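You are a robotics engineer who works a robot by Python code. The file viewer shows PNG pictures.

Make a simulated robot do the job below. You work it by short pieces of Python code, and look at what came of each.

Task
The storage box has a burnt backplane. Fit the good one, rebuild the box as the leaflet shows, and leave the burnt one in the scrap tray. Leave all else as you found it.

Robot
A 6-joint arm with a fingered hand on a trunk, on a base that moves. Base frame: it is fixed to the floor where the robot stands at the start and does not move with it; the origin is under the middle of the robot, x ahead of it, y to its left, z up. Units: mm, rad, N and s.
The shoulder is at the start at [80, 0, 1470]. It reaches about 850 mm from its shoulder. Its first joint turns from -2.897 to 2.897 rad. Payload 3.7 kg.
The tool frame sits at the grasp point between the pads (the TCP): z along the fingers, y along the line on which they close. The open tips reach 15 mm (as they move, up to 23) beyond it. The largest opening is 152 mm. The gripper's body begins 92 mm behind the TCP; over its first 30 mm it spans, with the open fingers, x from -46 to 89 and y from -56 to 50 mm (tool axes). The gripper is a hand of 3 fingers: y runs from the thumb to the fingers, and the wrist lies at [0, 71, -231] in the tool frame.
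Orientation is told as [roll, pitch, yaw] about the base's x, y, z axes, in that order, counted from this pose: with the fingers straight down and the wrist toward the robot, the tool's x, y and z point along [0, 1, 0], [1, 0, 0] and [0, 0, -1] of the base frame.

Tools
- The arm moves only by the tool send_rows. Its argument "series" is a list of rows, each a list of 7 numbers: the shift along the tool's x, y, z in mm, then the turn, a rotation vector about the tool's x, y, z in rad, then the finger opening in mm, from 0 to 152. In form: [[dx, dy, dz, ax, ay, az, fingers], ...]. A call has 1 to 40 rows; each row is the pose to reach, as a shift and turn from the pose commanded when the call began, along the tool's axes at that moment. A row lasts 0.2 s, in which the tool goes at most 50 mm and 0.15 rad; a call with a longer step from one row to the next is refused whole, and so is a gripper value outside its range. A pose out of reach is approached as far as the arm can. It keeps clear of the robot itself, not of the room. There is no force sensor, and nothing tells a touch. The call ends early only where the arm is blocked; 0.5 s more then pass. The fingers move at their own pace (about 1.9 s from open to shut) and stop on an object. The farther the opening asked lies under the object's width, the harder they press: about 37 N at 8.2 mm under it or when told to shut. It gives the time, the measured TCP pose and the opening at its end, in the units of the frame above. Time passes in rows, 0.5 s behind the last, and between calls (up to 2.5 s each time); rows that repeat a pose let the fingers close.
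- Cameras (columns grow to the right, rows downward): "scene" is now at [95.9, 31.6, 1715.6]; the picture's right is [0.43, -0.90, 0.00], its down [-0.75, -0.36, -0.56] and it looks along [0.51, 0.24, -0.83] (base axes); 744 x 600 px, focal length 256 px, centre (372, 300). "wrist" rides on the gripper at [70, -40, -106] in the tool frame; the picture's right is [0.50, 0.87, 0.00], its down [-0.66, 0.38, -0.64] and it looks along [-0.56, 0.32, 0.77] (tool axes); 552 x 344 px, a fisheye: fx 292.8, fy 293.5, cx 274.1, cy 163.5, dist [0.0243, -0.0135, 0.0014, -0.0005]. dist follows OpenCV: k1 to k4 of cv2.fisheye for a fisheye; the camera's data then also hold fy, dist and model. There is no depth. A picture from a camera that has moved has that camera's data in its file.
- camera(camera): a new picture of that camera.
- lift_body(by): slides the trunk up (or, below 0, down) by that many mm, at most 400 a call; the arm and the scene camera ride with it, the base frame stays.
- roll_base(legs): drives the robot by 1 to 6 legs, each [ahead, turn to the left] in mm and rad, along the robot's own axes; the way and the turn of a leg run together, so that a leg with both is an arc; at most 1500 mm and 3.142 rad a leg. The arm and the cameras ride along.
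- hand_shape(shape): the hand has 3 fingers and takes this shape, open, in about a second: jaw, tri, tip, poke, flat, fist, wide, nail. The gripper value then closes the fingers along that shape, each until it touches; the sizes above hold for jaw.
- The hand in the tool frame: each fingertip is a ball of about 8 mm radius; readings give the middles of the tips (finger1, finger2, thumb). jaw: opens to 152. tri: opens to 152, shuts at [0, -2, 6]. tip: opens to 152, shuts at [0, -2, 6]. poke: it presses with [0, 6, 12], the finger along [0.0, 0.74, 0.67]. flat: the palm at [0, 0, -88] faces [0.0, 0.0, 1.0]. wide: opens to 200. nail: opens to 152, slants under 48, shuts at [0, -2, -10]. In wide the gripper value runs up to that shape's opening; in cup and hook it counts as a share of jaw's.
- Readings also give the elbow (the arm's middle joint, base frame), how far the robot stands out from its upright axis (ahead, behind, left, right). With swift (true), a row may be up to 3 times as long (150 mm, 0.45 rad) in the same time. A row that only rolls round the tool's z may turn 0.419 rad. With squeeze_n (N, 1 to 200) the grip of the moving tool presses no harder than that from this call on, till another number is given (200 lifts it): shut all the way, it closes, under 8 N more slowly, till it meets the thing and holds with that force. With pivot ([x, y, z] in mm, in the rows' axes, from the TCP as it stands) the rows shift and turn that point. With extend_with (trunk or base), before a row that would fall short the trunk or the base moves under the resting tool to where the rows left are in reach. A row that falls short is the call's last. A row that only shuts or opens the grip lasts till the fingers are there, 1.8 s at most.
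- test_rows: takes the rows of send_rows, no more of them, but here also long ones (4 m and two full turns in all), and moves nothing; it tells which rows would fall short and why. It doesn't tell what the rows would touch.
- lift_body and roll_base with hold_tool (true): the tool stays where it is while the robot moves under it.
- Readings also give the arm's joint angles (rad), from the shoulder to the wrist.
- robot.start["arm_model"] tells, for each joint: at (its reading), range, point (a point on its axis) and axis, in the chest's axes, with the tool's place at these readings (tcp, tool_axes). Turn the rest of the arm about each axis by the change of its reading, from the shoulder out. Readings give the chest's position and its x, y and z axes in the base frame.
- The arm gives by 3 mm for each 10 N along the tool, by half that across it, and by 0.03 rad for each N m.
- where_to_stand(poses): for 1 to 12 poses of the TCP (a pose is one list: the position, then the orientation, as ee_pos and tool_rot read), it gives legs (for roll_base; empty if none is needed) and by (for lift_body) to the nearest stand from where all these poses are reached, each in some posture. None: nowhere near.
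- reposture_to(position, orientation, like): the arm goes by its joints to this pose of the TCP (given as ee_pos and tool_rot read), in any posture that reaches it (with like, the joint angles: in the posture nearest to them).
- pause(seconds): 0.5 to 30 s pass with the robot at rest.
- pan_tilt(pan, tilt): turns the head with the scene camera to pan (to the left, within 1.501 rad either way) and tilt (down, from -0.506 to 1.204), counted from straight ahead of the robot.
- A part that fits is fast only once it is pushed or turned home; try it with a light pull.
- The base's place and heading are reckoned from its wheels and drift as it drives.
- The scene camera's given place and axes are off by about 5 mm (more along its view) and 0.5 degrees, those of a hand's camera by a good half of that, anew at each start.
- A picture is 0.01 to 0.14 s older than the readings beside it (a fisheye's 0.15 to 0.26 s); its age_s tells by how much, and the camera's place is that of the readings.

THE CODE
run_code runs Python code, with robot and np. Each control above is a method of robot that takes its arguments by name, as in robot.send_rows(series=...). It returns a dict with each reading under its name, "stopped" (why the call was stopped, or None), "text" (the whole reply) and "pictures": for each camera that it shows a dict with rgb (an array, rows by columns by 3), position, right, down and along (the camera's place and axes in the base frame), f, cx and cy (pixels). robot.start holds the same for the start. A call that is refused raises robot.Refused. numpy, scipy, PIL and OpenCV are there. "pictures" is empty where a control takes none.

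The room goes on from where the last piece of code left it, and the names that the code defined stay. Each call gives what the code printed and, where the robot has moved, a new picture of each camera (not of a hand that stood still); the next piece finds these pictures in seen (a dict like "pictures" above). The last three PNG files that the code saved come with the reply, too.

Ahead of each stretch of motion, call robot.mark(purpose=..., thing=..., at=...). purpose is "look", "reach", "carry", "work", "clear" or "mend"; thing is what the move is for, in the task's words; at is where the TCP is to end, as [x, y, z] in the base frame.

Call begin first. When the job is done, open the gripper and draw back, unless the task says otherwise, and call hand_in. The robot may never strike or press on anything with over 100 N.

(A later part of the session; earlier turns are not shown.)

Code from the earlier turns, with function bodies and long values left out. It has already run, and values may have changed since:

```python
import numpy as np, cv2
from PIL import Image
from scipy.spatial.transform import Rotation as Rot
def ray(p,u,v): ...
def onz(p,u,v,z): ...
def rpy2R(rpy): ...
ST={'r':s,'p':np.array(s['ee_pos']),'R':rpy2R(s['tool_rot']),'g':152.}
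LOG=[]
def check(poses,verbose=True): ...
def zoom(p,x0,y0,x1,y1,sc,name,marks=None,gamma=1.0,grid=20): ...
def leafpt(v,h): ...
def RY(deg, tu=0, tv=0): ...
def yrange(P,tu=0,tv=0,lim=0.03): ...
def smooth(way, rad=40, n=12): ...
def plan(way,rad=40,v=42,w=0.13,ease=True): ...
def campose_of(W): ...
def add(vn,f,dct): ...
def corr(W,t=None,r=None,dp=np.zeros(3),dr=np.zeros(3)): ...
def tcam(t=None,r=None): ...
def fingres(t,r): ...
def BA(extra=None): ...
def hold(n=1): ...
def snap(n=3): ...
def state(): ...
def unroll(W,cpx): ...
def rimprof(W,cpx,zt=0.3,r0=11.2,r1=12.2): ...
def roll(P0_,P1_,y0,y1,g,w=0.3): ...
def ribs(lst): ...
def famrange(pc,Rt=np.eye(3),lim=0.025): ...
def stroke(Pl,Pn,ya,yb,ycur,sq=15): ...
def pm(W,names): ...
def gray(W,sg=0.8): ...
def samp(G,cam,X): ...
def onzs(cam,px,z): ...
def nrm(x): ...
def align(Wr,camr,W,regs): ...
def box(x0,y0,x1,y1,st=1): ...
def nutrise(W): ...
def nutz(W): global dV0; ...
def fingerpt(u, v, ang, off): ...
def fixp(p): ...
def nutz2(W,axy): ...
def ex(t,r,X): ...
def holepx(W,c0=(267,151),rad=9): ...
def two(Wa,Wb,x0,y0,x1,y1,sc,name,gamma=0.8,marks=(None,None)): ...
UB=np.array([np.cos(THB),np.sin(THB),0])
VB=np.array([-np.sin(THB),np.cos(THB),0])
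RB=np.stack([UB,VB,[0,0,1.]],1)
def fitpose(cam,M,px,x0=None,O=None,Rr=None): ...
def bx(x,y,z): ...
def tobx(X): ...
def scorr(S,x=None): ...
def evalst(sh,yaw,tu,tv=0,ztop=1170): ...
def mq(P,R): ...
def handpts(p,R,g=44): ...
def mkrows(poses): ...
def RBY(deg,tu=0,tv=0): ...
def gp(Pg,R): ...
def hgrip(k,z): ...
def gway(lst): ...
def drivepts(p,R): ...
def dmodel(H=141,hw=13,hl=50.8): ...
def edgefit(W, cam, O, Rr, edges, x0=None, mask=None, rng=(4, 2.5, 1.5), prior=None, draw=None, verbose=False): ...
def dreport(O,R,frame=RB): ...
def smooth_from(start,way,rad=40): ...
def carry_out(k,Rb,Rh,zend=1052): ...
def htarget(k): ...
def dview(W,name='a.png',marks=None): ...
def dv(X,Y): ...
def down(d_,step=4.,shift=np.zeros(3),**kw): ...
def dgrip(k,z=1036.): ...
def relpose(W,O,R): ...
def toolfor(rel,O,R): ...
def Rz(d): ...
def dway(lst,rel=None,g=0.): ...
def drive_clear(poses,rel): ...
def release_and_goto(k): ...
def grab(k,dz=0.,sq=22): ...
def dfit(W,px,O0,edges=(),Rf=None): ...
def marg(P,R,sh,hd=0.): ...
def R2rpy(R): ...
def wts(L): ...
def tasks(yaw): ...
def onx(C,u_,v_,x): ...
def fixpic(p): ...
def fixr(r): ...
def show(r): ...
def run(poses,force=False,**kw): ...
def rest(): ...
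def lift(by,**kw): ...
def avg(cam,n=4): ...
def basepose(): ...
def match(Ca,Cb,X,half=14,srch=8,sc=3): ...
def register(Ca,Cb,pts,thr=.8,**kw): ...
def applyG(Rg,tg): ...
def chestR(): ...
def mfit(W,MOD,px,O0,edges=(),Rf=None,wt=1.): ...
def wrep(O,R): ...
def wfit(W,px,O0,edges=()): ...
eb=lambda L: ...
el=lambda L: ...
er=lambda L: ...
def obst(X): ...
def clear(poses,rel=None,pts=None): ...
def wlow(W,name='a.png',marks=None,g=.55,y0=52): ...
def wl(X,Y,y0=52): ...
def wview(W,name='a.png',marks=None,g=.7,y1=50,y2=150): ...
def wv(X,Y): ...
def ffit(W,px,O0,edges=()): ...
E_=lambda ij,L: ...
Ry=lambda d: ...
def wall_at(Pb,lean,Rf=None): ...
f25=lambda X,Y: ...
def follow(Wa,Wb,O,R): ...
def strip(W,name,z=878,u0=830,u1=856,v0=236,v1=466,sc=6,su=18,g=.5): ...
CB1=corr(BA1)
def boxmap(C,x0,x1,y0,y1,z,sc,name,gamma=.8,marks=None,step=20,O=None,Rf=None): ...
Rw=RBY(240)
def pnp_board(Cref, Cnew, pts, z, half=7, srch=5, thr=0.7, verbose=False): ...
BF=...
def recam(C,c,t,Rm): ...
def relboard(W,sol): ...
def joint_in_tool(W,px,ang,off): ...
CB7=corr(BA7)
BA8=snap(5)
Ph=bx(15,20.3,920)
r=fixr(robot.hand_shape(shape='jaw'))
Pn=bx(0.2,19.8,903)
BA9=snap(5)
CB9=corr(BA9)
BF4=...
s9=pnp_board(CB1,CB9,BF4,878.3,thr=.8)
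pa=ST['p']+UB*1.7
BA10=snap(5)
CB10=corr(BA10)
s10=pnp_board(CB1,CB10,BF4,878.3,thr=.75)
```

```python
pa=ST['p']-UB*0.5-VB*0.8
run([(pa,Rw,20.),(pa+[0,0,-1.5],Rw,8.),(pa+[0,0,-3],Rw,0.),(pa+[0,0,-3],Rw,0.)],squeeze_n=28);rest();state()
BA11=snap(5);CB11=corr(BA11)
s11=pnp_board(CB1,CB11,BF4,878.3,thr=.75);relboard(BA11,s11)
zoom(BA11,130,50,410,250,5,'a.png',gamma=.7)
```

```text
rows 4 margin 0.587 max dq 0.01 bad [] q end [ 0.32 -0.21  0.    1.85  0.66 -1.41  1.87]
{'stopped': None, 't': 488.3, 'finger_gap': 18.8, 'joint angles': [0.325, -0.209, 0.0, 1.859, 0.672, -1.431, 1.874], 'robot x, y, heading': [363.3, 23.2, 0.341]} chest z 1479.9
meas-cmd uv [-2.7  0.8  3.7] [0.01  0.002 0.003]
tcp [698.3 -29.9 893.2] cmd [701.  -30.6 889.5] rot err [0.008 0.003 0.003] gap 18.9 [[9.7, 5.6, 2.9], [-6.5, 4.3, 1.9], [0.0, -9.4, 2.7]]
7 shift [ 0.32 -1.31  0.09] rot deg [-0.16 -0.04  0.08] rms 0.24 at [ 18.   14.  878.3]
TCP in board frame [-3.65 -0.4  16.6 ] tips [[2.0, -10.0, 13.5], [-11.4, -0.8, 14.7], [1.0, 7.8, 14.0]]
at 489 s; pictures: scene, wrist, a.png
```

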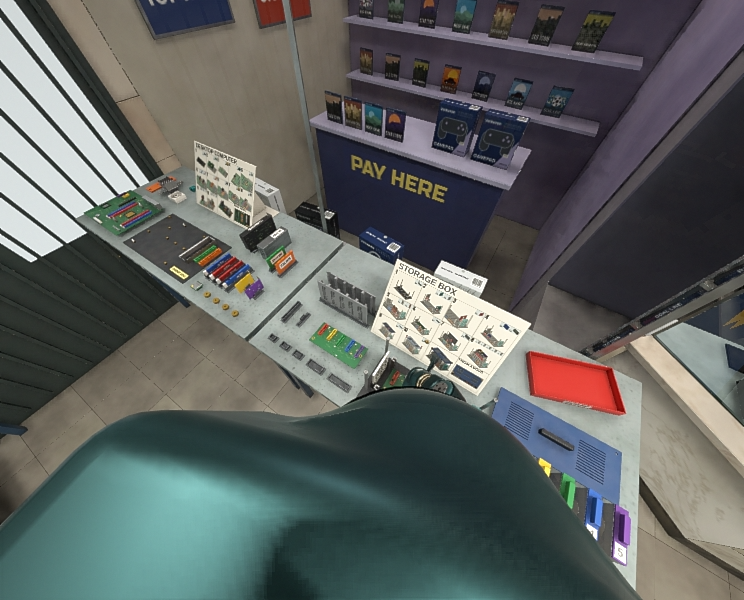

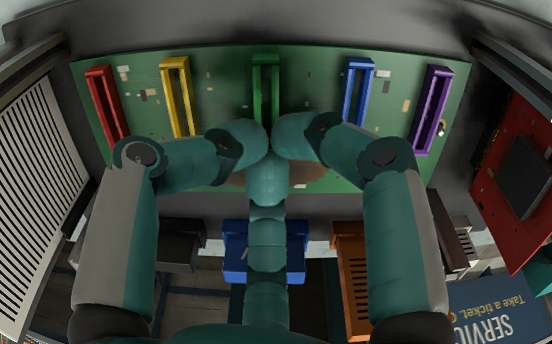

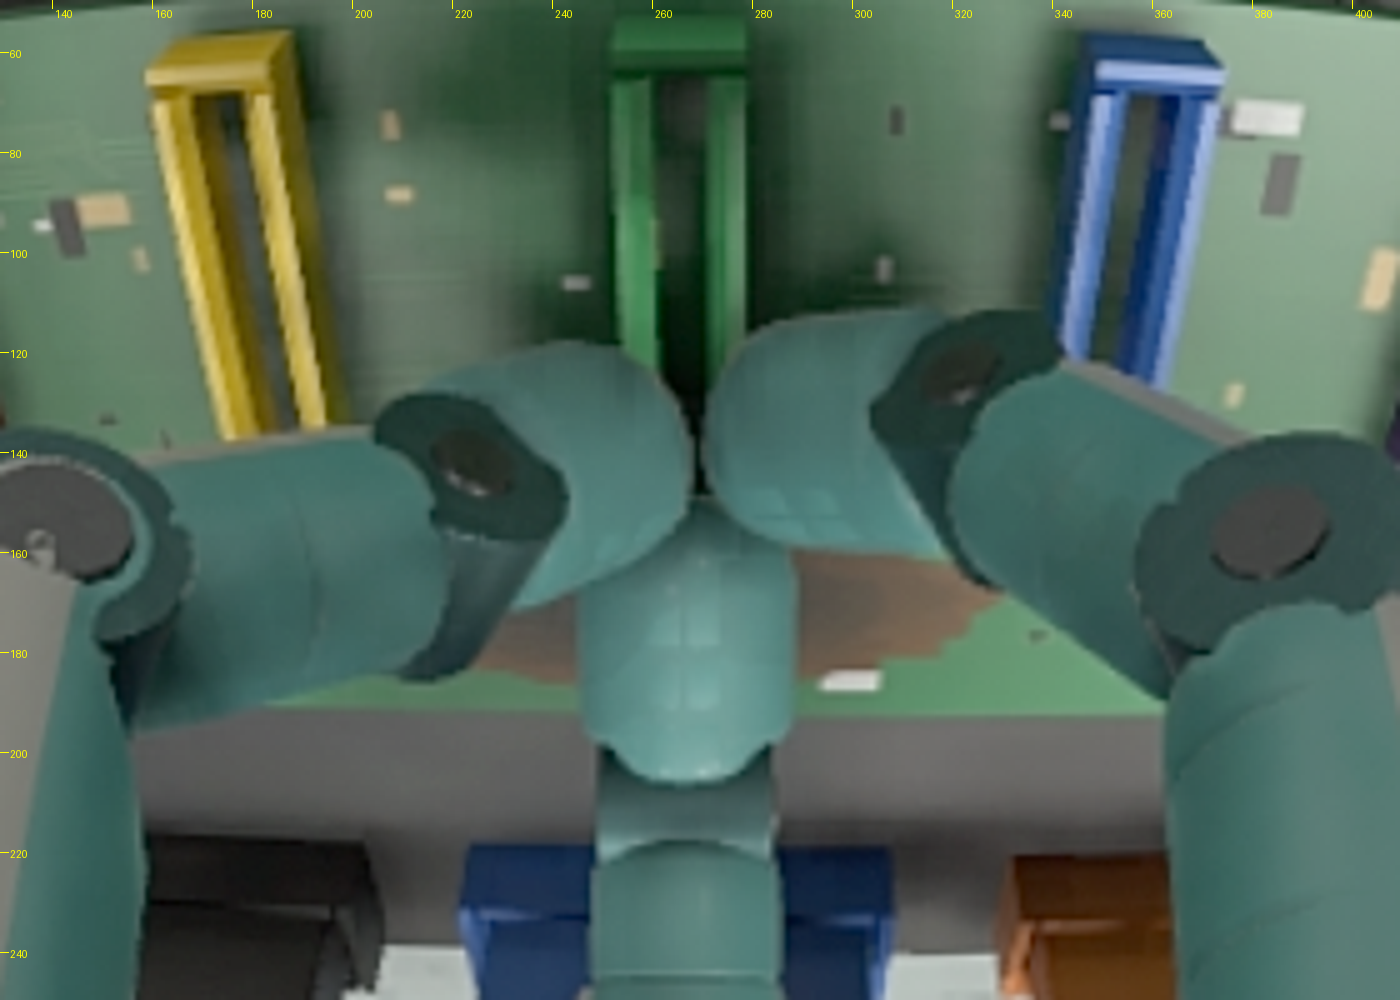

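```python
import inspect
W=snap();C=avg('scene')
Image.fromarray(W['rgb']).resize((1104,688),Image.BICUBIC).save('w.png')
Image.fromarray(C['rgb']).resize((1488,1200),Image.BICUBIC).save('c.png')
state();print(ST['r']['text'])
print(robot.start.keys())
```

```text
tcp [698.3 -29.9 893.2] cmd [701.  -30.6 889.5] rot err [0.008 0.003 0.003] gap 18.9 [[9.7, 5.6, 2.9], [-6.5, 4.3, 1.9], [0.0, -9.4, 2.7]]
t: 488.8
ee_pos: [686.2, 122.2, 893.2]
tool_rot: [-0.005, 0.007, -1.88]
finger_gap: 18.9
shape: jaw
fingertips: [[9.7, 5.6, 2.9], [-6.5, 4.3, 1.9], [0.0, -9.4, 2.7]]
joint angles: [0.325, -0.209, 0.0, 1.859, 0.672, -1.431, 1.874]
elbow: [404.1, 49.8, 1137.5]
trunk travel left (down, up): [-839.0, 1.0]
robot x, y, heading: [363.4, 23.2, 0.341]
stands out: [445.0, 268.0, 304.0, 304.0]
chest position: [363.3, 23.5, 1479.8]
chest axes: [[0.9435, 0.3314, 0.0023], [-0.3314, 0.9435, -0.0002], [-0.0023, -0.0006, 1.0]]
head pan, tilt: [0.449, 0.976]
dict_keys(['stopped', 'text', 't', 'ee_pos', 'tool_rot', 'finger_gap', 'shape', 'fingertips', 'joint angles', 'elbow', 'trunk travel left (down, up)', 'robot x, y, heading', 'stands out', 'chest position', 'chest axes', 'head pan, tilt', 'pictures', 'arm_model'])
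at 489 s; pictures: w.png, c.png
```

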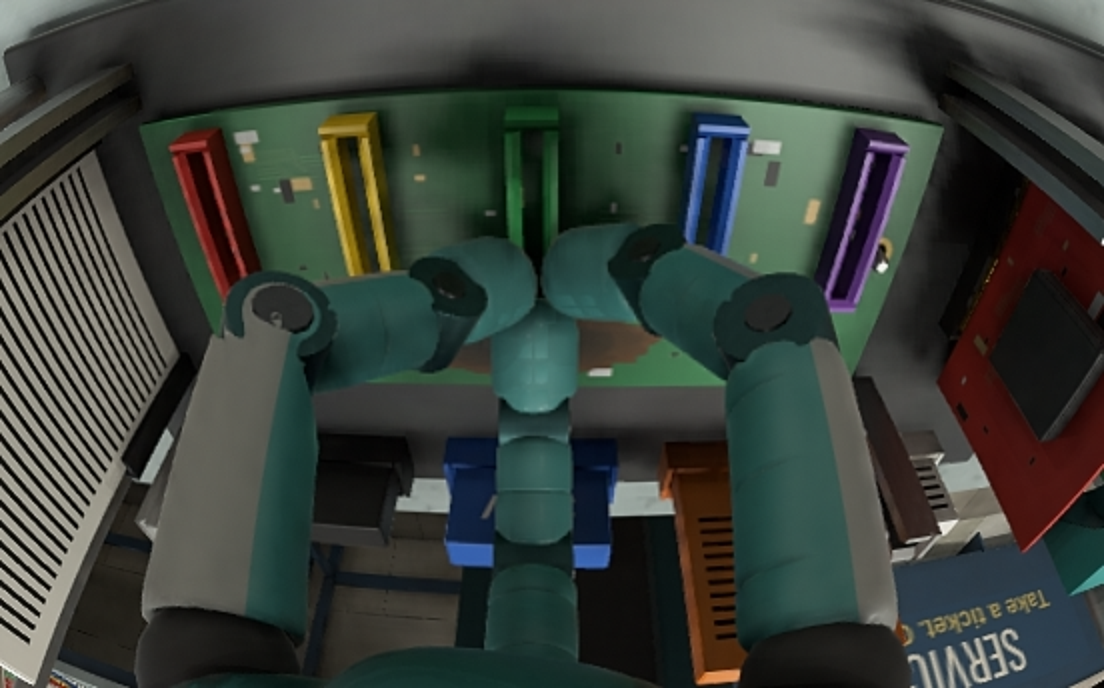

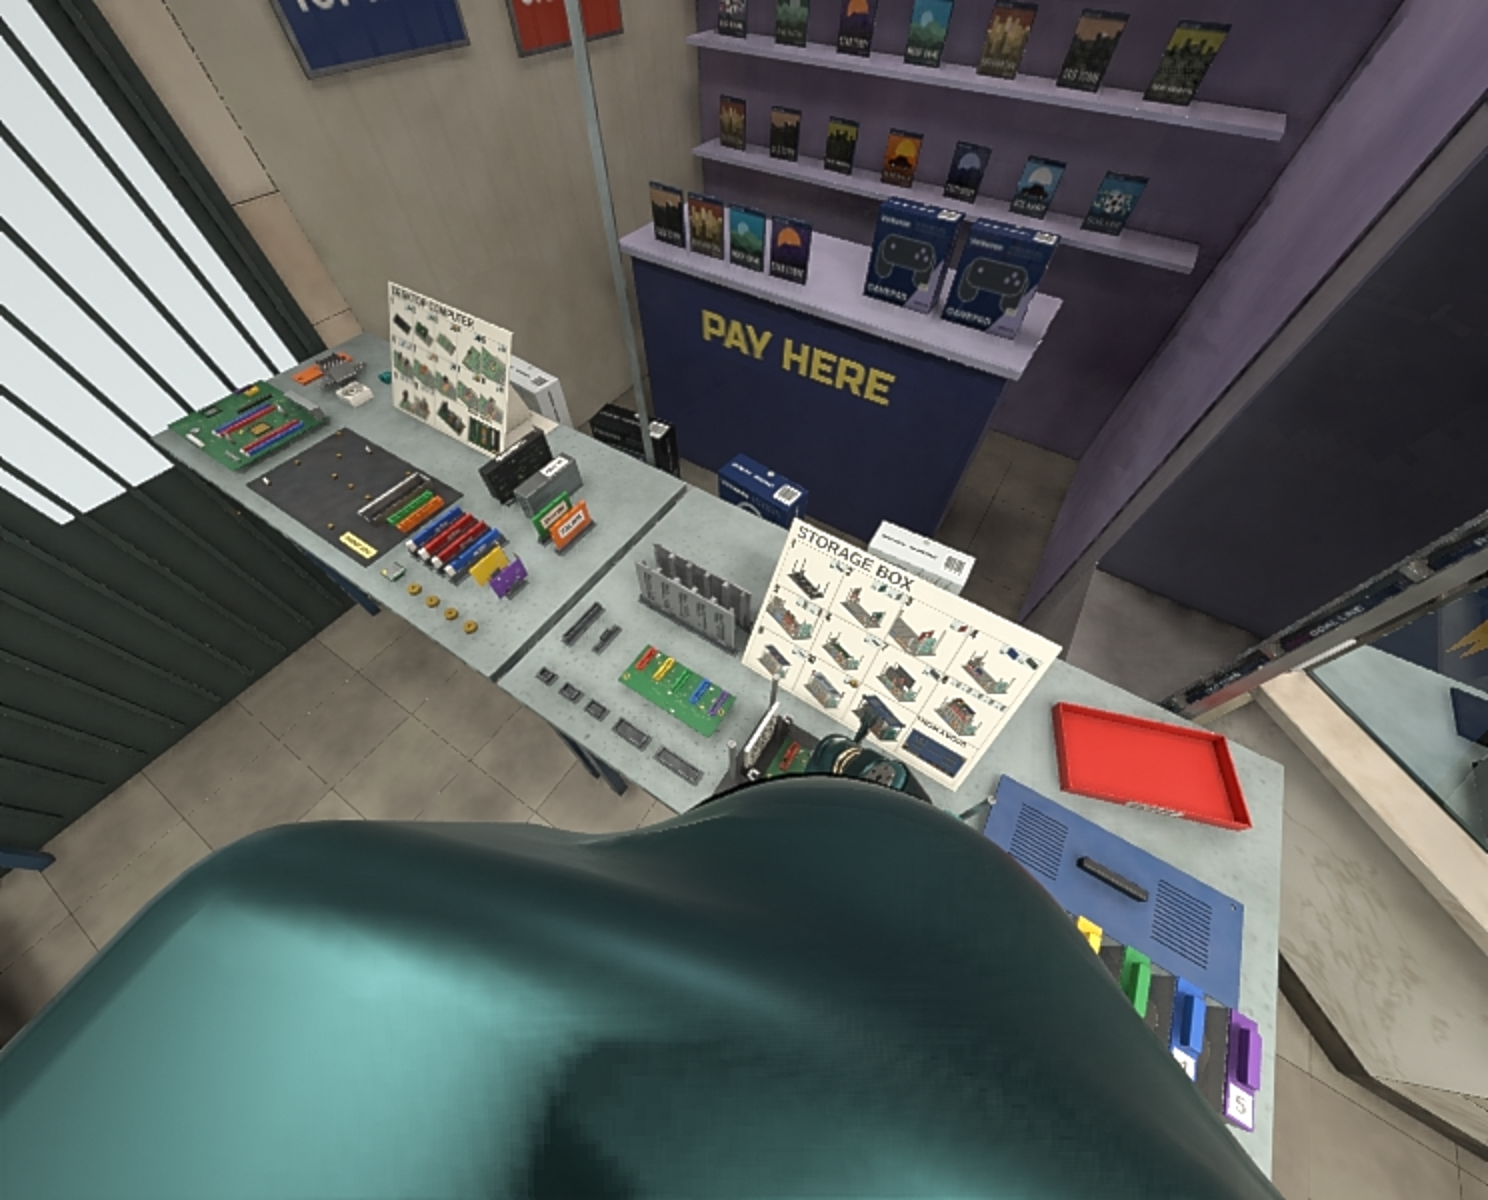

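```python
for r in LOG[-26:]:
    p=np.array(r['ee_pos']);R=rpy2R(r['tool_rot']);T=np.array(r['fingertips'])
    Wt=[tobx(p+R@t) for t in T]
    print(r['t'],r['shape'],tobx(p),'gap',r['finger_gap'],'tool',T.tolist(),'\n      box',[w.tolist() for w in Wt])
```

```text
428.2 jaw [201.8 400.1 980.2] gap 40.5 tool [[25.9, 14.9, 6.5], [-26.4, 15.0, 5.6], [0.1, -29.3, 6.7]] 
      box [[217.5, 374.7, 973.4], [171.3, 399.3, 975.3], [215.5, 425.9, 973.1]]
432.3 jaw [ -40.6   20.9 1039.4] gap 39.6 tool [[24.6, 13.8, 5.9], [-25.1, 13.8, 6.2], [0.2, -29.3, 6.5]] 
      box [[-26.2, -3.2, 1033.4], [-69.3, 21.5, 1033.2], [-25.9, 46.3, 1033.0]]
434.4 jaw [-39.2  20.8 980.9] gap 38.3 tool [[23.8, 13.8, 5.1], [-25.1, 13.8, 6.2], [0.4, -27.5, 6.1]] 
      box [[-25.5, -3.0, 975.7], [-67.9, 21.4, 974.7], [-25.2, 44.5, 974.9]]
435.8 jaw [-40.6  20.6 980.6] gap 14.9 tool [[6.0, 3.3, 1.4], [-15.4, 8.8, 5.6], [-0.2, -5.9, 2.1]] 
      box [[-37.1, 14.8, 979.1], [-58.4, 20.7, 975.2], [-37.9, 25.8, 978.5]]
437.6 jaw [-38.8  22.4 993.4] gap 14.8 tool [[6.0, 3.3, 1.4], [-15.4, 8.8, 5.6], [-0.2, -5.9, 2.1]] 
      box [[-35.2, 16.5, 992.0], [-56.6, 22.4, 987.9], [-36.1, 27.6, 991.3]]
440.0 jaw [ -40.    19.7 1049.1] gap 13.4 tool [[6.0, 3.3, 1.4], [-15.4, 9.5, 6.9], [-0.2, -5.9, 2.1]] 
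      box [[-36.4, 13.8, 1047.7], [-58.1, 19.2, 1042.2], [-37.2, 24.9, 1047.0]]
445.1 jaw [ 142.9  399.8 1006.1] gap 11.8 tool [[4.7, 3.5, 0.9], [-13.1, 8.3, 5.9], [-0.2, -5.9, 2.1]] 
      box [[145.3, 394.5, 1004.9], [127.1, 398.9, 1001.3], [145.4, 405.2, 1003.9]]
446.7 jaw [139.3 402.1 992.8] gap 11.8 tool [[4.7, 3.5, 0.9], [-13.1, 8.3, 5.9], [-0.2, -5.9, 2.1]] 
      box [[141.7, 396.8, 991.5], [123.3, 400.9, 988.5], [141.6, 407.4, 990.6]]
448.7 jaw [139.  400.3 985.4] gap 11.8 tool [[4.7, 3.5, 0.9], [-13.1, 8.3, 5.9], [0.3, -5.9, 3.3]] 
      box [[141.5, 395.0, 984.1], [123.0, 399.1, 981.2], [141.7, 405.5, 981.9]]
450.2 jaw [140.3 400.2 988. ] gap 11.7 tool [[4.7, 3.5, 0.9], [-13.1, 8.3, 5.9], [0.3, -5.9, 3.3]] 
      box [[142.7, 395.0, 986.6], [124.2, 399.1, 984.1], [142.8, 405.4, 984.5]]
452.0 jaw [140.2 400.5 982.7] gap 11.7 tool [[4.7, 3.5, 0.9], [-13.1, 8.3, 5.9], [0.3, -5.9, 3.3]] 
      box [[142.6, 395.3, 981.3], [124.2, 399.4, 978.7], [142.8, 405.7, 979.2]]
454.0 jaw [145.7 399.1 971.4] gap 11.8 tool [[4.7, 3.5, 0.9], [-13.1, 8.3, 5.9], [-0.6, -6.1, 2.6]] 
      box [[148.1, 393.9, 969.9], [129.5, 398.0, 968.1], [147.6, 404.9, 968.6]]
455.8 jaw [146.3 398.3 969.6] gap 29.8 tool [[6.2, 2.8, -2.0], [-22.8, 13.1, 6.4], [0.7, -9.2, -2.1]] 
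      box [[150.8, 392.9, 970.7], [119.3, 397.2, 967.7], [151.4, 406.1, 971.0]]
459.5 jaw [ 22.2  20.1 934.5] gap 142.0 tool [[69.6, 39.8, 6.3], [-69.1, 40.0, 6.8], [0.0, -78.6, 6.6]] 
      box [[62.9, -48.9, 927.7], [-57.7, 19.7, 927.9], [61.1, 88.4, 928.1]]
461.4 jaw [ 21.3  21.8 884.5] gap 142.9 tool [[69.6, 39.8, 6.3], [-69.1, 40.0, 6.8], [0.0, -78.6, 6.6]] 
      box [[61.8, -47.4, 878.2], [-58.5, 21.7, 877.4], [60.6, 90.0, 878.2]]
463.4 jaw [ 21.4  21.  886.5] gap 106.8 tool [[49.0, 28.4, 5.8], [-60.9, 34.9, 6.0], [0.5, -57.5, 6.4]] 
      box [[49.9, -28.0, 881.3], [-48.8, 20.9, 879.6], [50.4, 70.7, 880.3]]
465.5 jaw [ 19.6  22.5 893. ] gap 102.0 tool [[49.8, 28.7, 6.4], [-51.7, 30.0, 6.0], [-0.2, -57.7, 6.2]] 
      box [[48.7, -27.0, 886.2], [-40.2, 22.1, 887.1], [48.0, 72.8, 887.0]]
468.0 jaw [ 18.4  20.6 888.6] gap 124.2 tool [[56.3, 31.5, 6.6], [-60.0, 34.0, 6.8], [0.2, -63.0, 7.2]] 
      box [[51.4, -34.8, 882.3], [-50.5, 21.2, 881.5], [50.1, 75.1, 881.3]]
470.0 jaw [ 17.   21.7 915.7] gap 151.6 tool [[73.0, 42.3, 6.2], [-73.2, 41.2, 5.7], [0.6, -85.0, 6.2]] 
      box [[59.2, -51.3, 909.1], [-67.0, 22.4, 909.9], [59.9, 95.1, 910.1]]
473.8 nail [ -0.5  21.5 909.8] gap 43.1 tool [[21.3, 12.1, -10.0], [-21.7, 11.7, -9.9], [0.2, -28.1, -9.3]] 
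      box [[11.9, 0.4, 919.7], [-25.2, 22.1, 919.7], [13.6, 45.7, 919.3]]
476.0 nail [  2.3  20.5 883. ] gap 30.2 tool [[20.2, 11.5, -10.5], [-19.8, 10.6, -10.8], [-0.5, -22.9, -10.7]] 
      box [[14.1, 0.4, 893.4], [-20.1, 21.1, 893.8], [13.2, 40.6, 893.9]]
478.3 nail [  5.1  20.6 883.1] gap 12.3 tool [[3.5, 1.7, -11.6], [-16.8, 9.3, -10.4], [0.2, -16.0, -8.9]] 
      box [[7.3, 17.3, 894.7], [-14.1, 20.9, 893.4], [13.2, 34.3, 892.1]]
480.3 nail [ 14.9  20.6 919.3] gap 57.5 tool [[34.3, 20.8, -0.4], [-35.7, 20.3, 2.6], [0.0, -40.1, 0.6]] 
      box [[34.3, -14.6, 919.5], [-26.2, 20.8, 916.7], [34.9, 55.3, 918.9]]
484.6 jaw [  0.3  22.2 901.2] gap 31.5 tool [[13.7, 8.0, 3.8], [-15.2, 8.9, 4.5], [0.3, -21.9, 5.2]] 
      box [[8.2, 8.4, 897.3], [-17.3, 22.0, 896.7], [11.5, 41.0, 896.1]]
486.5 jaw [  2.   21.5 892.4] gap 33.0 tool [[20.4, 11.8, 6.6], [-21.0, 12.9, 5.9], [-0.7, -24.1, 6.3]] 
      box [[13.8, 1.1, 885.7], [-22.6, 20.8, 886.5], [13.4, 42.8, 886.2]]
488.3 jaw [ -1.3  19.8 893.2] gap 18.8 tool [[9.7, 5.6, 2.9], [-6.5, 4.3, 1.9], [0.0, -9.4, 2.7]] 
      box [[4.3, 10.1, 890.2], [-9.1, 19.3, 891.3], [3.4, 27.9, 890.6]]
at 489 s; pictures: none, as the robot has not moved
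```

```python
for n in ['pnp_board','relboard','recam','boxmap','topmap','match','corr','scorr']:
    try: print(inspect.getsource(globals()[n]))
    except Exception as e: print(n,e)
print('BF',np.array([tobx(x) for x in BF]) if np.ndim(BF)==2 and np.shape(BF)[1]==3 else BF)
print('BF4',BF4)
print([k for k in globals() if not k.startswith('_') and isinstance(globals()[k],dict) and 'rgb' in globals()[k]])
```

```text
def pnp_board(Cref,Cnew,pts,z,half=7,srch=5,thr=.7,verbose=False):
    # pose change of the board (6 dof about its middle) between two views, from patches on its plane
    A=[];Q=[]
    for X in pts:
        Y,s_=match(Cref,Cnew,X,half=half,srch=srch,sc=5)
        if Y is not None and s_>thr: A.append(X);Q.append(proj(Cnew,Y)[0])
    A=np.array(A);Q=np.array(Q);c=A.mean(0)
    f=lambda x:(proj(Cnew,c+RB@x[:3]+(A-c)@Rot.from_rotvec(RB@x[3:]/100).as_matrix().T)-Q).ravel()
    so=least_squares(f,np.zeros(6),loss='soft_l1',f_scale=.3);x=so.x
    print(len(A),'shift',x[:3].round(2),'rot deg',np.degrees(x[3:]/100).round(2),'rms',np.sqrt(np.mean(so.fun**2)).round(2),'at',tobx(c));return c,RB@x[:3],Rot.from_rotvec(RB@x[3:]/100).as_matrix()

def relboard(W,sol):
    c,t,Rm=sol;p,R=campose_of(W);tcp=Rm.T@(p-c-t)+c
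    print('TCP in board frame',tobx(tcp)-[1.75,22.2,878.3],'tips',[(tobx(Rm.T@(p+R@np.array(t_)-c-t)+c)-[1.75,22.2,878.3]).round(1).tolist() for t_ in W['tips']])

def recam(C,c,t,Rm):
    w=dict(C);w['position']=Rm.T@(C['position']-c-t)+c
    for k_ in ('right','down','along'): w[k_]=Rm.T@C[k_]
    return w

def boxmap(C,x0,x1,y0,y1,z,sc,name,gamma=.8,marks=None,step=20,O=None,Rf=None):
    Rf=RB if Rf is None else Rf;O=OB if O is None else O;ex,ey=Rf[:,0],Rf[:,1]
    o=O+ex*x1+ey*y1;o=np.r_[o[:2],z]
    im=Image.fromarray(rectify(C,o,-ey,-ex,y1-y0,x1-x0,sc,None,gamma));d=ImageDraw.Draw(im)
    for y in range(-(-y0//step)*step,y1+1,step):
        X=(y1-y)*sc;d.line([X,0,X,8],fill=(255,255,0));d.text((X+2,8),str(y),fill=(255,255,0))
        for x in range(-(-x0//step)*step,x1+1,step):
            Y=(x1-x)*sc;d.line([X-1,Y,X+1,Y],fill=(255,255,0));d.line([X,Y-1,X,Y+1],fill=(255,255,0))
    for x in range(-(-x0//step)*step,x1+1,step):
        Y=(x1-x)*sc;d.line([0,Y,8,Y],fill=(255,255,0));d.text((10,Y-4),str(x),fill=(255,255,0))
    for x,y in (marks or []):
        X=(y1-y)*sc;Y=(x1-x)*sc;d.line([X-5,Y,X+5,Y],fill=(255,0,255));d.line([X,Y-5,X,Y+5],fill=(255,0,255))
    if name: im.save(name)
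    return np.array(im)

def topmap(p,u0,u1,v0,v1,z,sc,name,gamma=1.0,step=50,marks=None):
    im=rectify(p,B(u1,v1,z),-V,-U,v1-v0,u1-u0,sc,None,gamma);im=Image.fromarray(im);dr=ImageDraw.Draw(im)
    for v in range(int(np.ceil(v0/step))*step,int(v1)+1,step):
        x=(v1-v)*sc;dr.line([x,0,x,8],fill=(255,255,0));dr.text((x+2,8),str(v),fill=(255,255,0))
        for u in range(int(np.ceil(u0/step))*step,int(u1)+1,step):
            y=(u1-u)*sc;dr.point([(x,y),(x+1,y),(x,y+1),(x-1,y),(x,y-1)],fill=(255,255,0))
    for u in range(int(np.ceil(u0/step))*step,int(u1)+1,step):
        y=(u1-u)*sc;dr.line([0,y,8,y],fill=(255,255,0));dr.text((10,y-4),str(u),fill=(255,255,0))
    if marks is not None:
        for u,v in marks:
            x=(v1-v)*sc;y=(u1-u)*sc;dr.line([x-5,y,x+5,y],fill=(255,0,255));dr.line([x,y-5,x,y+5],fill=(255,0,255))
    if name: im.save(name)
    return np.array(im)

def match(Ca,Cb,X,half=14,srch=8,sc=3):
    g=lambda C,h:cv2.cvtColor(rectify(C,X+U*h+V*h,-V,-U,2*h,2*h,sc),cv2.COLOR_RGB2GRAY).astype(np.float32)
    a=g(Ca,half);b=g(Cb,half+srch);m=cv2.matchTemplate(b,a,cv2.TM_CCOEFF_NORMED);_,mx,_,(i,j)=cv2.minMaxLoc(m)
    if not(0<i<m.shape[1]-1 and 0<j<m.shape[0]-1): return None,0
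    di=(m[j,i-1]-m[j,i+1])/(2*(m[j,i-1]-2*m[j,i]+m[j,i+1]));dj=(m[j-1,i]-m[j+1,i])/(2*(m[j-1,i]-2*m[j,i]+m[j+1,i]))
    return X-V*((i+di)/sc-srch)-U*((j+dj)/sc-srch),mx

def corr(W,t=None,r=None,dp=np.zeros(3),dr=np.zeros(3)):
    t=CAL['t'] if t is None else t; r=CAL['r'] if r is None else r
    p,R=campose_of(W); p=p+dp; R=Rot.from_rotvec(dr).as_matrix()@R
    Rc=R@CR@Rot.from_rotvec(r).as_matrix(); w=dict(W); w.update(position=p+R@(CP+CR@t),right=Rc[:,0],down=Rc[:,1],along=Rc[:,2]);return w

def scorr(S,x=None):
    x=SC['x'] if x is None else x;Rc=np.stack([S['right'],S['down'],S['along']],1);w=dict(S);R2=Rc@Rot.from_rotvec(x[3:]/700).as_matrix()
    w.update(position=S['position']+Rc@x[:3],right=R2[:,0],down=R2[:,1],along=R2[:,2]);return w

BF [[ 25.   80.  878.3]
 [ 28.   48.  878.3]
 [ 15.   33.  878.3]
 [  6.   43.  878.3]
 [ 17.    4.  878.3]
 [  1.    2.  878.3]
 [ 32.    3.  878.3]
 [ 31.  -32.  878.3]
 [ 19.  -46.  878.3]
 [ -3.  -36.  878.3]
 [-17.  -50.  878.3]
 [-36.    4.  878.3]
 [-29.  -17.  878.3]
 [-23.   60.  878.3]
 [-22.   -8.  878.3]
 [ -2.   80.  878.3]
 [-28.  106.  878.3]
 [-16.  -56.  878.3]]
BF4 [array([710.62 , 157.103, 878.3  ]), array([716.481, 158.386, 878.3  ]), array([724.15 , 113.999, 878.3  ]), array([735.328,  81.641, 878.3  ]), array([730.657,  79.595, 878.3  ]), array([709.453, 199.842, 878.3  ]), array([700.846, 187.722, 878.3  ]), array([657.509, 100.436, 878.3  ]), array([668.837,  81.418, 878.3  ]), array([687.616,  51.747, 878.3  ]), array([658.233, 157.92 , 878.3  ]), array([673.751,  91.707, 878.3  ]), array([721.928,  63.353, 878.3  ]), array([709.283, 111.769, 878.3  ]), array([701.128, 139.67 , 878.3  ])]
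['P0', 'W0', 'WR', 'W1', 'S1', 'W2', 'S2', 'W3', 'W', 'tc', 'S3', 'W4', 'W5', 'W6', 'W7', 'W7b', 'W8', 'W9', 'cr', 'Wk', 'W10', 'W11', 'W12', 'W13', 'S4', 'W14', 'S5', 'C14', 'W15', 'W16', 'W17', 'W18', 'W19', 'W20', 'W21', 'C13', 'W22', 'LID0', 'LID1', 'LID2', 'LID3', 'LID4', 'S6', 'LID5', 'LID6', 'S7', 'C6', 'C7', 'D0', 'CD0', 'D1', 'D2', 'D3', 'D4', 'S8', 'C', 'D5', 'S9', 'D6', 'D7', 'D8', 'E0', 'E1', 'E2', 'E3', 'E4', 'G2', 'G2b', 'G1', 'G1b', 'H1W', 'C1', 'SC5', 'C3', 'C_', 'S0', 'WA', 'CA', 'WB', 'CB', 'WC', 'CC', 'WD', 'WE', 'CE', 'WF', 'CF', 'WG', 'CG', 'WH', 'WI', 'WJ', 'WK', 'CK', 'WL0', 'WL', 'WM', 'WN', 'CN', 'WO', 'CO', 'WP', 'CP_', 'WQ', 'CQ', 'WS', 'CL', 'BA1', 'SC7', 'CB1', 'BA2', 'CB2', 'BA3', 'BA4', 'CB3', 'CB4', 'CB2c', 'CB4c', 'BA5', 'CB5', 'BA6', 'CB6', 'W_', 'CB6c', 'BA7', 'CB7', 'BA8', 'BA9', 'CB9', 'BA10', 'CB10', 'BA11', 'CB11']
at 489 s; pictures: none, as the robot has not moved
```

```python
for nm in ['CB1','CB2','CB3','CB4','CB5','CB6','CB7','CB9','CB10','CB11']:
    C_=globals()[nm];print(nm,tobx(C_['position']),tobx(np.array(C_['read']['ee_pos'])))
CW=corr(W)
a=boxmap(CB1,-90,80,-110,150,886.8,4,None,step=10)
b=boxmap(CB7,-90,80,-110,150,886.8,4,None,step=10)
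c=boxmap(CW,-90,80,-110,150,886.8,4,None,step=10)
Image.fromarray(a).save('a.png');Image.fromarray(b).save('b.png');Image.fromarray(c).save('c.png')
BFb=[bx(*x) for x in BF] if np.abs(np.array(BF)[:,0]).max()<100 else BF
for C_ in (CB7,CB10,CW):
    try:
        so=pnp_board(CB1,C_,BF4,878.3);relboard(C_,so)
    except Exception as e: print(e)
```

```text
CB1 [ 106.5   15.8 1041.1] [ 22.3  20.1 934.9]
CB2 [103.9  19.7 990.6] [ 21.4  21.9 884.4]
CB3 [103.5  21.5 993.3] [ 21.6  21.8 886.7]
CB4 [102.2  18.7 998. ] [ 19.3  22.5 892.8]
CB5 [101.5  17.2 992.5] [ 17.3  21.4 886.6]
CB6 [  82.8   18.5 1017.1] [ -0.5  21.5 909.8]
CB7 [ 86.4  17.5 989. ] [  2.4  20.5 883. ]
CB9 [  85.    16.5 1007.5] [  0.3  22.3 901.3]
CB10 [ 87.4  16.5 998.8] [  2.   21.5 892.5]
CB11 [  83.2   16.  1000. ] [ -1.3  19.8 893.2]
7 shift [-1.63 -0.68  1.33] rot deg [-0.22 -0.27  0.01] rms 0.13 at [ -0.6  20.9 878.3]
TCP in board frame [ 5.35 -3.3   3.5 ] tips [[17.2, -23.5, 13.7], [-17.0, -2.7, 14.4], [16.4, 16.7, 14.4]]
9 shift [ 1.02 -1.76 -1.47] rot deg [-0.7  -0.36  0.33] rms 0.3 at [ 10.4   9.8 878.3]
TCP in board frame [ 3.95 -3.5  16.2 ] tips [[15.6, -23.9, 9.2], [-20.8, -4.0, 10.4], [15.4, 17.8, 10.3]]
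7 shift [ 0.32 -1.3   0.09] rot deg [-0.16 -0.05  0.08] rms 0.24 at [ 18.   14.  878.3]
TCP in board frame [-0.05 -4.   15.9 ] tips [[5.6, -13.6, 12.9], [-7.8, -4.4, 14.0], [4.6, 4.2, 13.3]]
at 489 s; pictures: a.png, b.png, c.png
```

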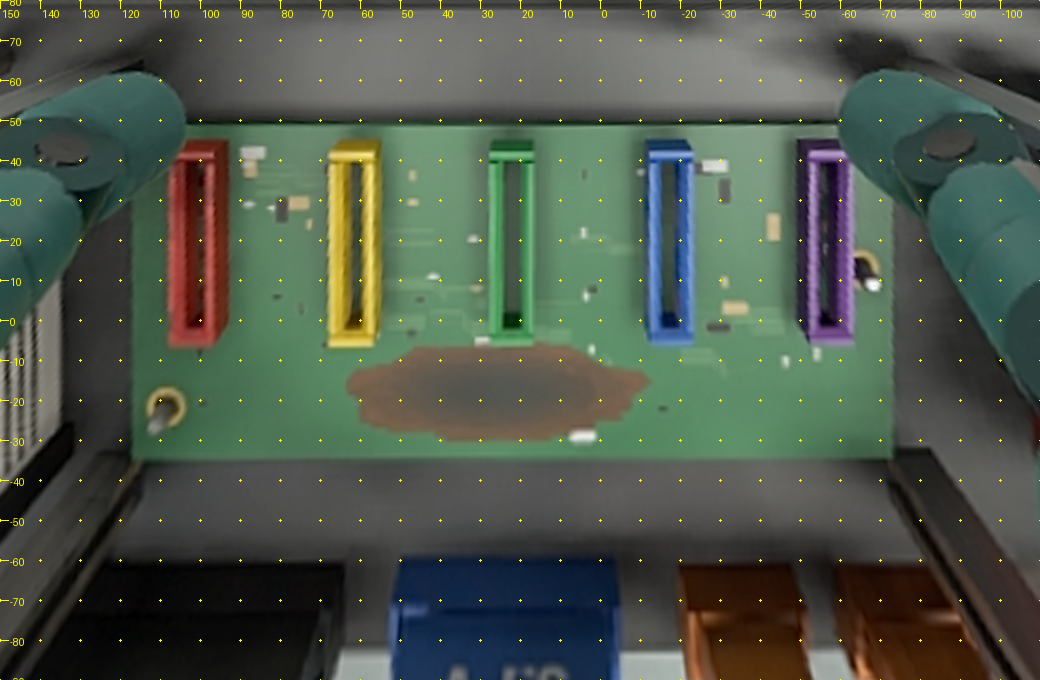

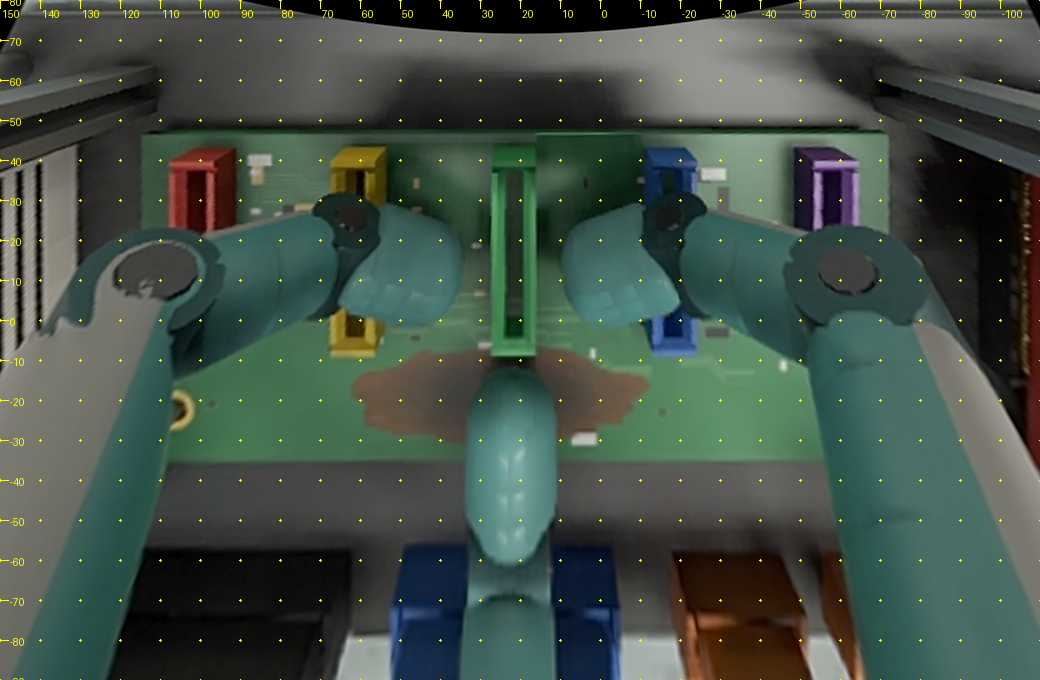

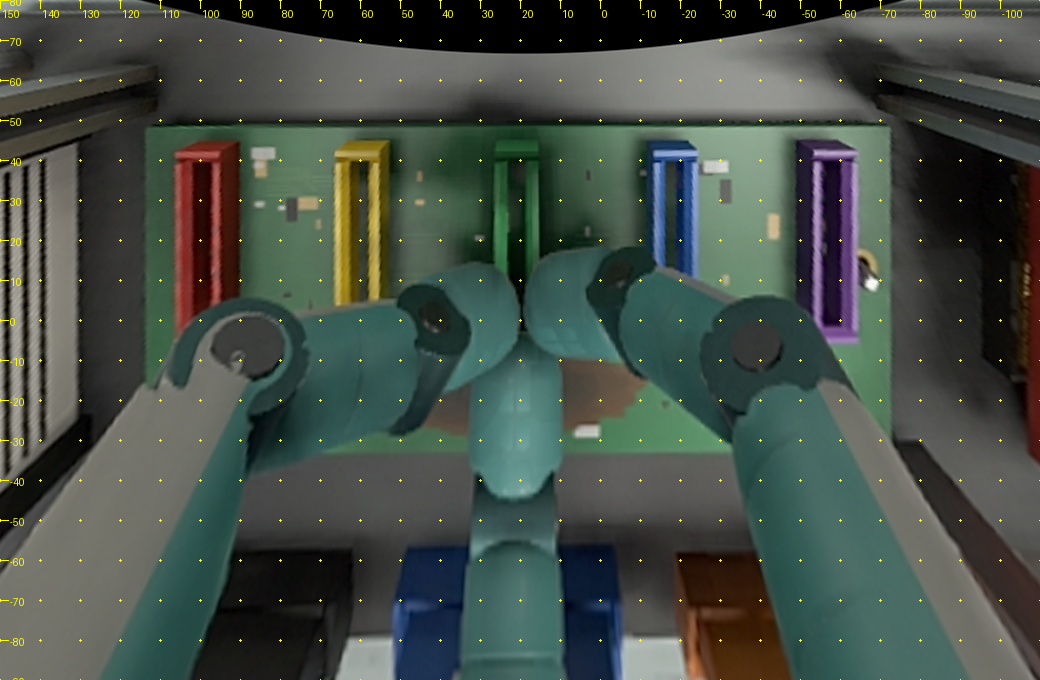

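```python
Rt=RBY(240,tu=4.7)
PG=bx(7.5,20.3,888.9)
tips=lambda P,R,r_:[tobx(P+R@np.array(t_)) for t_ in ([r_*.866,r_*.5,6.3],[-r_*.866,r_*.5,6.3],[0,-r_,6.3])]
print(tips(PG,Rt,66),tips(PG,Rt,61.5),tobx(ST['p']))
def mixR(a,b,f): return a@Rot.from_rotvec(f*Rot.from_matrix(a.T@b).as_rotvec()).as_matrix()
p0=ST['p'].copy();Ra=ST['R'].copy()
zs=[896,902,906,908,908.5,908,907,905.5,903,899.5,896,893,890.6,889.4,888.9]
gs=[26,36,56,76,96,116]+[116]*9
fs=[0,.1,.25,.42,.6,.77,.9,1]+[1]*7
poses=[(np.r_[(p0+(PG-p0)*f)[:2],z],mixR(Ra,Rt,f),g) for z,g,f in zip(zs,gs,fs)]
print(check(poses))
robot.mark(purpose='mend',thing='burnt backplane',at=[float(x) for x in PG])
r=run(poses,squeeze_n=22)
rest();state()
BA12=snap();CB12=corr(BA12)
p=np.array(ST['r']['ee_pos']);R=rpy2R(ST['r']['tool_rot']);print([tobx(p+R@np.array(t_)) for t_ in ST['r']['fingertips']])
Image.fromarray(BA12['rgb']).resize((1380,860),Image.BICUBIC).save('w.png')
boxmap(CB12,-90,80,-110,150,886.8,4,'a.png',step=10);
```

```text
[array([ 40.9, -36.9, 885.3]), array([-57.8,  20.3, 877.2]), array([ 40.9,  77.5, 885.3])] [array([ 38.7, -33. , 885.1]), array([-53.3,  20.3, 877.6]), array([ 38.7,  73.6, 885.2])] [  1.4  19.  889.5]
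rows 15 margin 0.567 max dq 0.03 bad [] q end [ 0.33 -0.24  0.    1.85  0.69 -1.33  1.8 ]
True
rows 15 margin 0.567 max dq 0.03 bad [] q end [ 0.33 -0.24  0.    1.85  0.69 -1.33  1.8 ]
{'stopped': None, 't': 492.2, 'finger_gap': 115.1, 'joint angles': [0.323, -0.241, 0.0, 1.869, 0.693, -1.351, 1.813], 'robot x, y, heading': [363.4, 23.2, 0.341]} chest z 1477.8
meas-cmd uv [2.  0.6 3.4] [0.003 0.005 0.003]
tcp [709.1 -28.8 892. ] cmd [707.2 -29.4 888.9] rot err [0.003 0.01  0.002] gap 115.4 [[58.6, 32.5, 5.6], [-56.9, 32.8, 6.3], [0.7, -66.7, 6.4]]
[array([ 44.4, -36.4, 888.7]), array([-55.6,  20.9, 880.9]), array([ 43.7,  78.4, 888.4])]
at 493 s; pictures: scene, wrist, w.png, a.png
```

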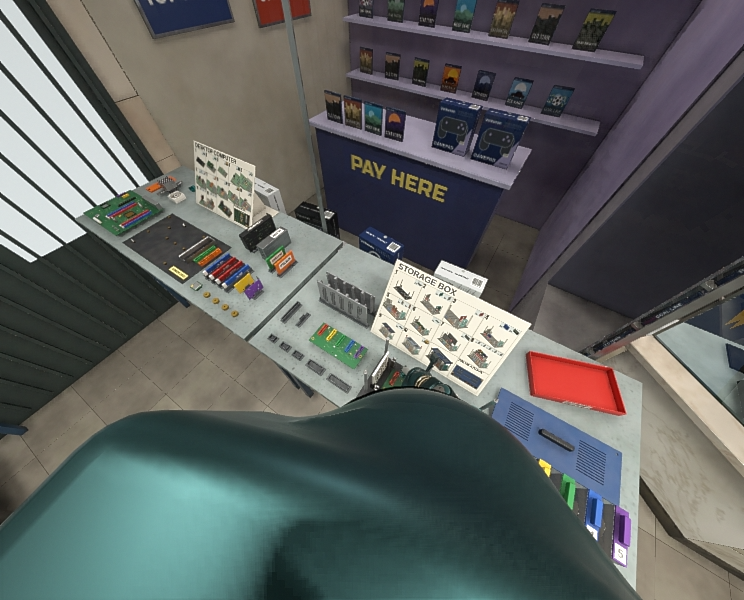

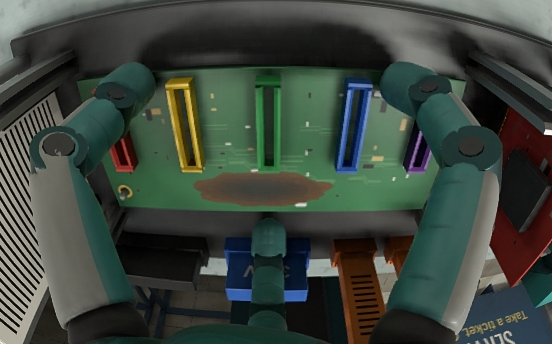

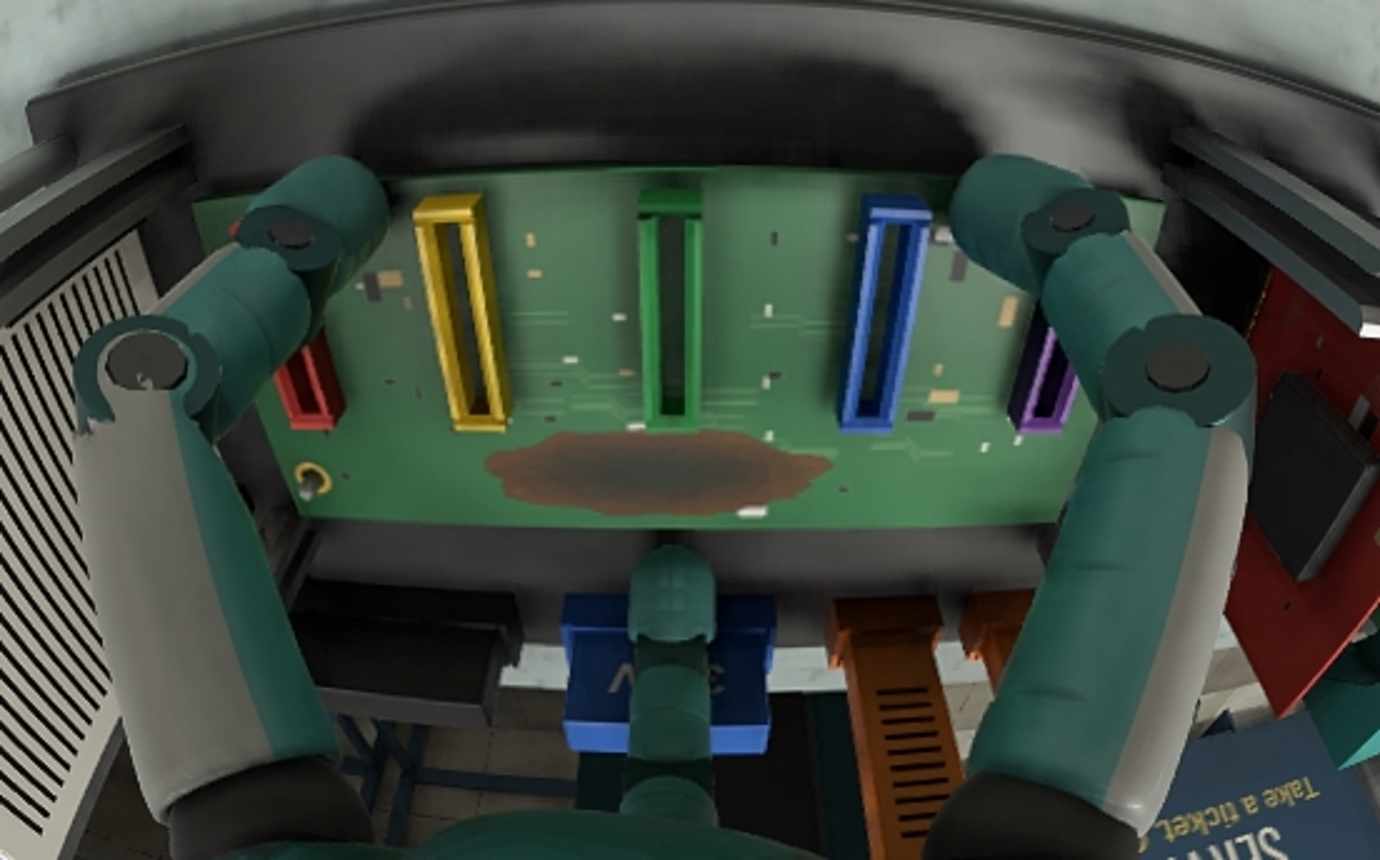

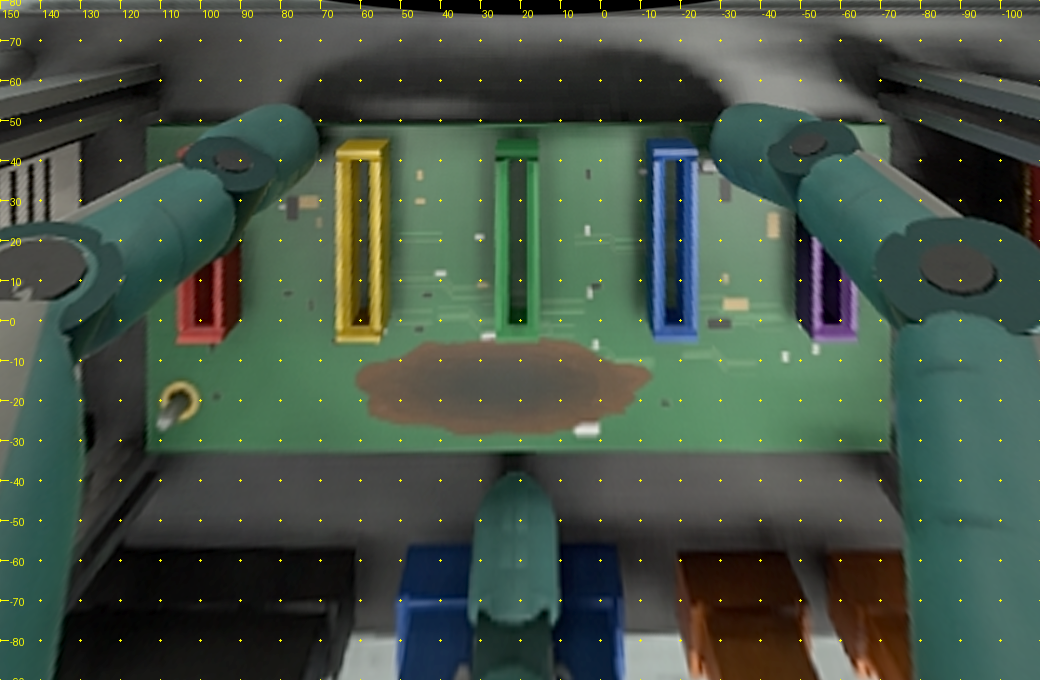

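```python
C_=CB12;p,R=campose_of(BA12)
def onplane(C,u,v,o,n):
    d=ray(C,u,v);return C['position']+d*((o-C['position'])@n)/(d@n)
f=lambda X,Y:(X/2.5-.3,Y/2.5-.3)
for nm,er_,pts_ in (('thumb',np.array([0,-1.,0]),[(292,235),(146,362)]),('f1',np.array([.866,.5,0]),[(1072,216),(1177,366)])):
    e=R@er_;n=np.cross(R[:,2],e);n*=np.sign(n@(C_['position']-p))
    for off in (9,11):
        print(nm,off,[((onplane(C_,*f(*q),p+n*off,n)-p)@np.stack([e,R[:,2]],1)).round(1).tolist() for q in pts_])
# blue block: holder foot, holder top, block foot, block top edges
print(tobx(onz(C_,*f(600,595),870.5)))
for q in [(600,628),(600,650),(600,722),(600,752)]:
    print(q,[tobx(onplane(C_,*f(*q),bx(x_,0,0),RB[:,0])).tolist() for x_ in (-76.5,-80,-83)])
# widths of block at two rows give the depth
for ya,xa,xb in ((655,570,768),(722,564,770),(750,568,767)):
    print(ya,[(x_,(tobx(onplane(C_,*f(xa,ya),bx(x_,0,0),RB[:,0]))-tobx(onplane(C_,*f(xb,ya),bx(x_,0,0),RB[:,0])))[1].round(1)) for x_ in (-80,-90,-100)])
zoom(BA12,200,190,340,344,7,'z.png',gamma=.7)
```

```text
thumb 9 [[68.7, -14.7], [72.9, -48.8]]
thumb 11 [[67.8, -17.4], [71.9, -50.5]]
f1 9 [[74.4, -14.1], [72.1, -49.1]]
f1 11 [[73.5, -17.0], [71.2, -50.8]]
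[-76.5  42.1 870.5]
(600, 628) [[-76.5, 41.0, 882.2], [-80.0, 41.6, 879.6], [-83.0, 42.0, 877.3]]
(600, 650) [[-76.5, 40.4, 889.6], [-80.0, 40.9, 887.1], [-83.0, 41.3, 885.0]]
(600, 722) [[-76.5, 38.5, 911.7], [-80.0, 39.0, 909.7], [-83.0, 39.4, 908.0]]
(600, 752) [[-76.5, 37.9, 920.2], [-80.0, 38.3, 918.4], [-83.0, 38.7, 916.8]]
655 [(-80, np.float64(53.4)), (-90, np.float64(56.6)), (-100, np.float64(60.0))]
722 [(-80, np.float64(51.8)), (-90, np.float64(55.0)), (-100, np.float64(58.1))]
750 [(-80, np.float64(48.7)), (-90, np.float64(51.6)), (-100, np.float64(54.6))]
at 493 s; pictures: z.png
```

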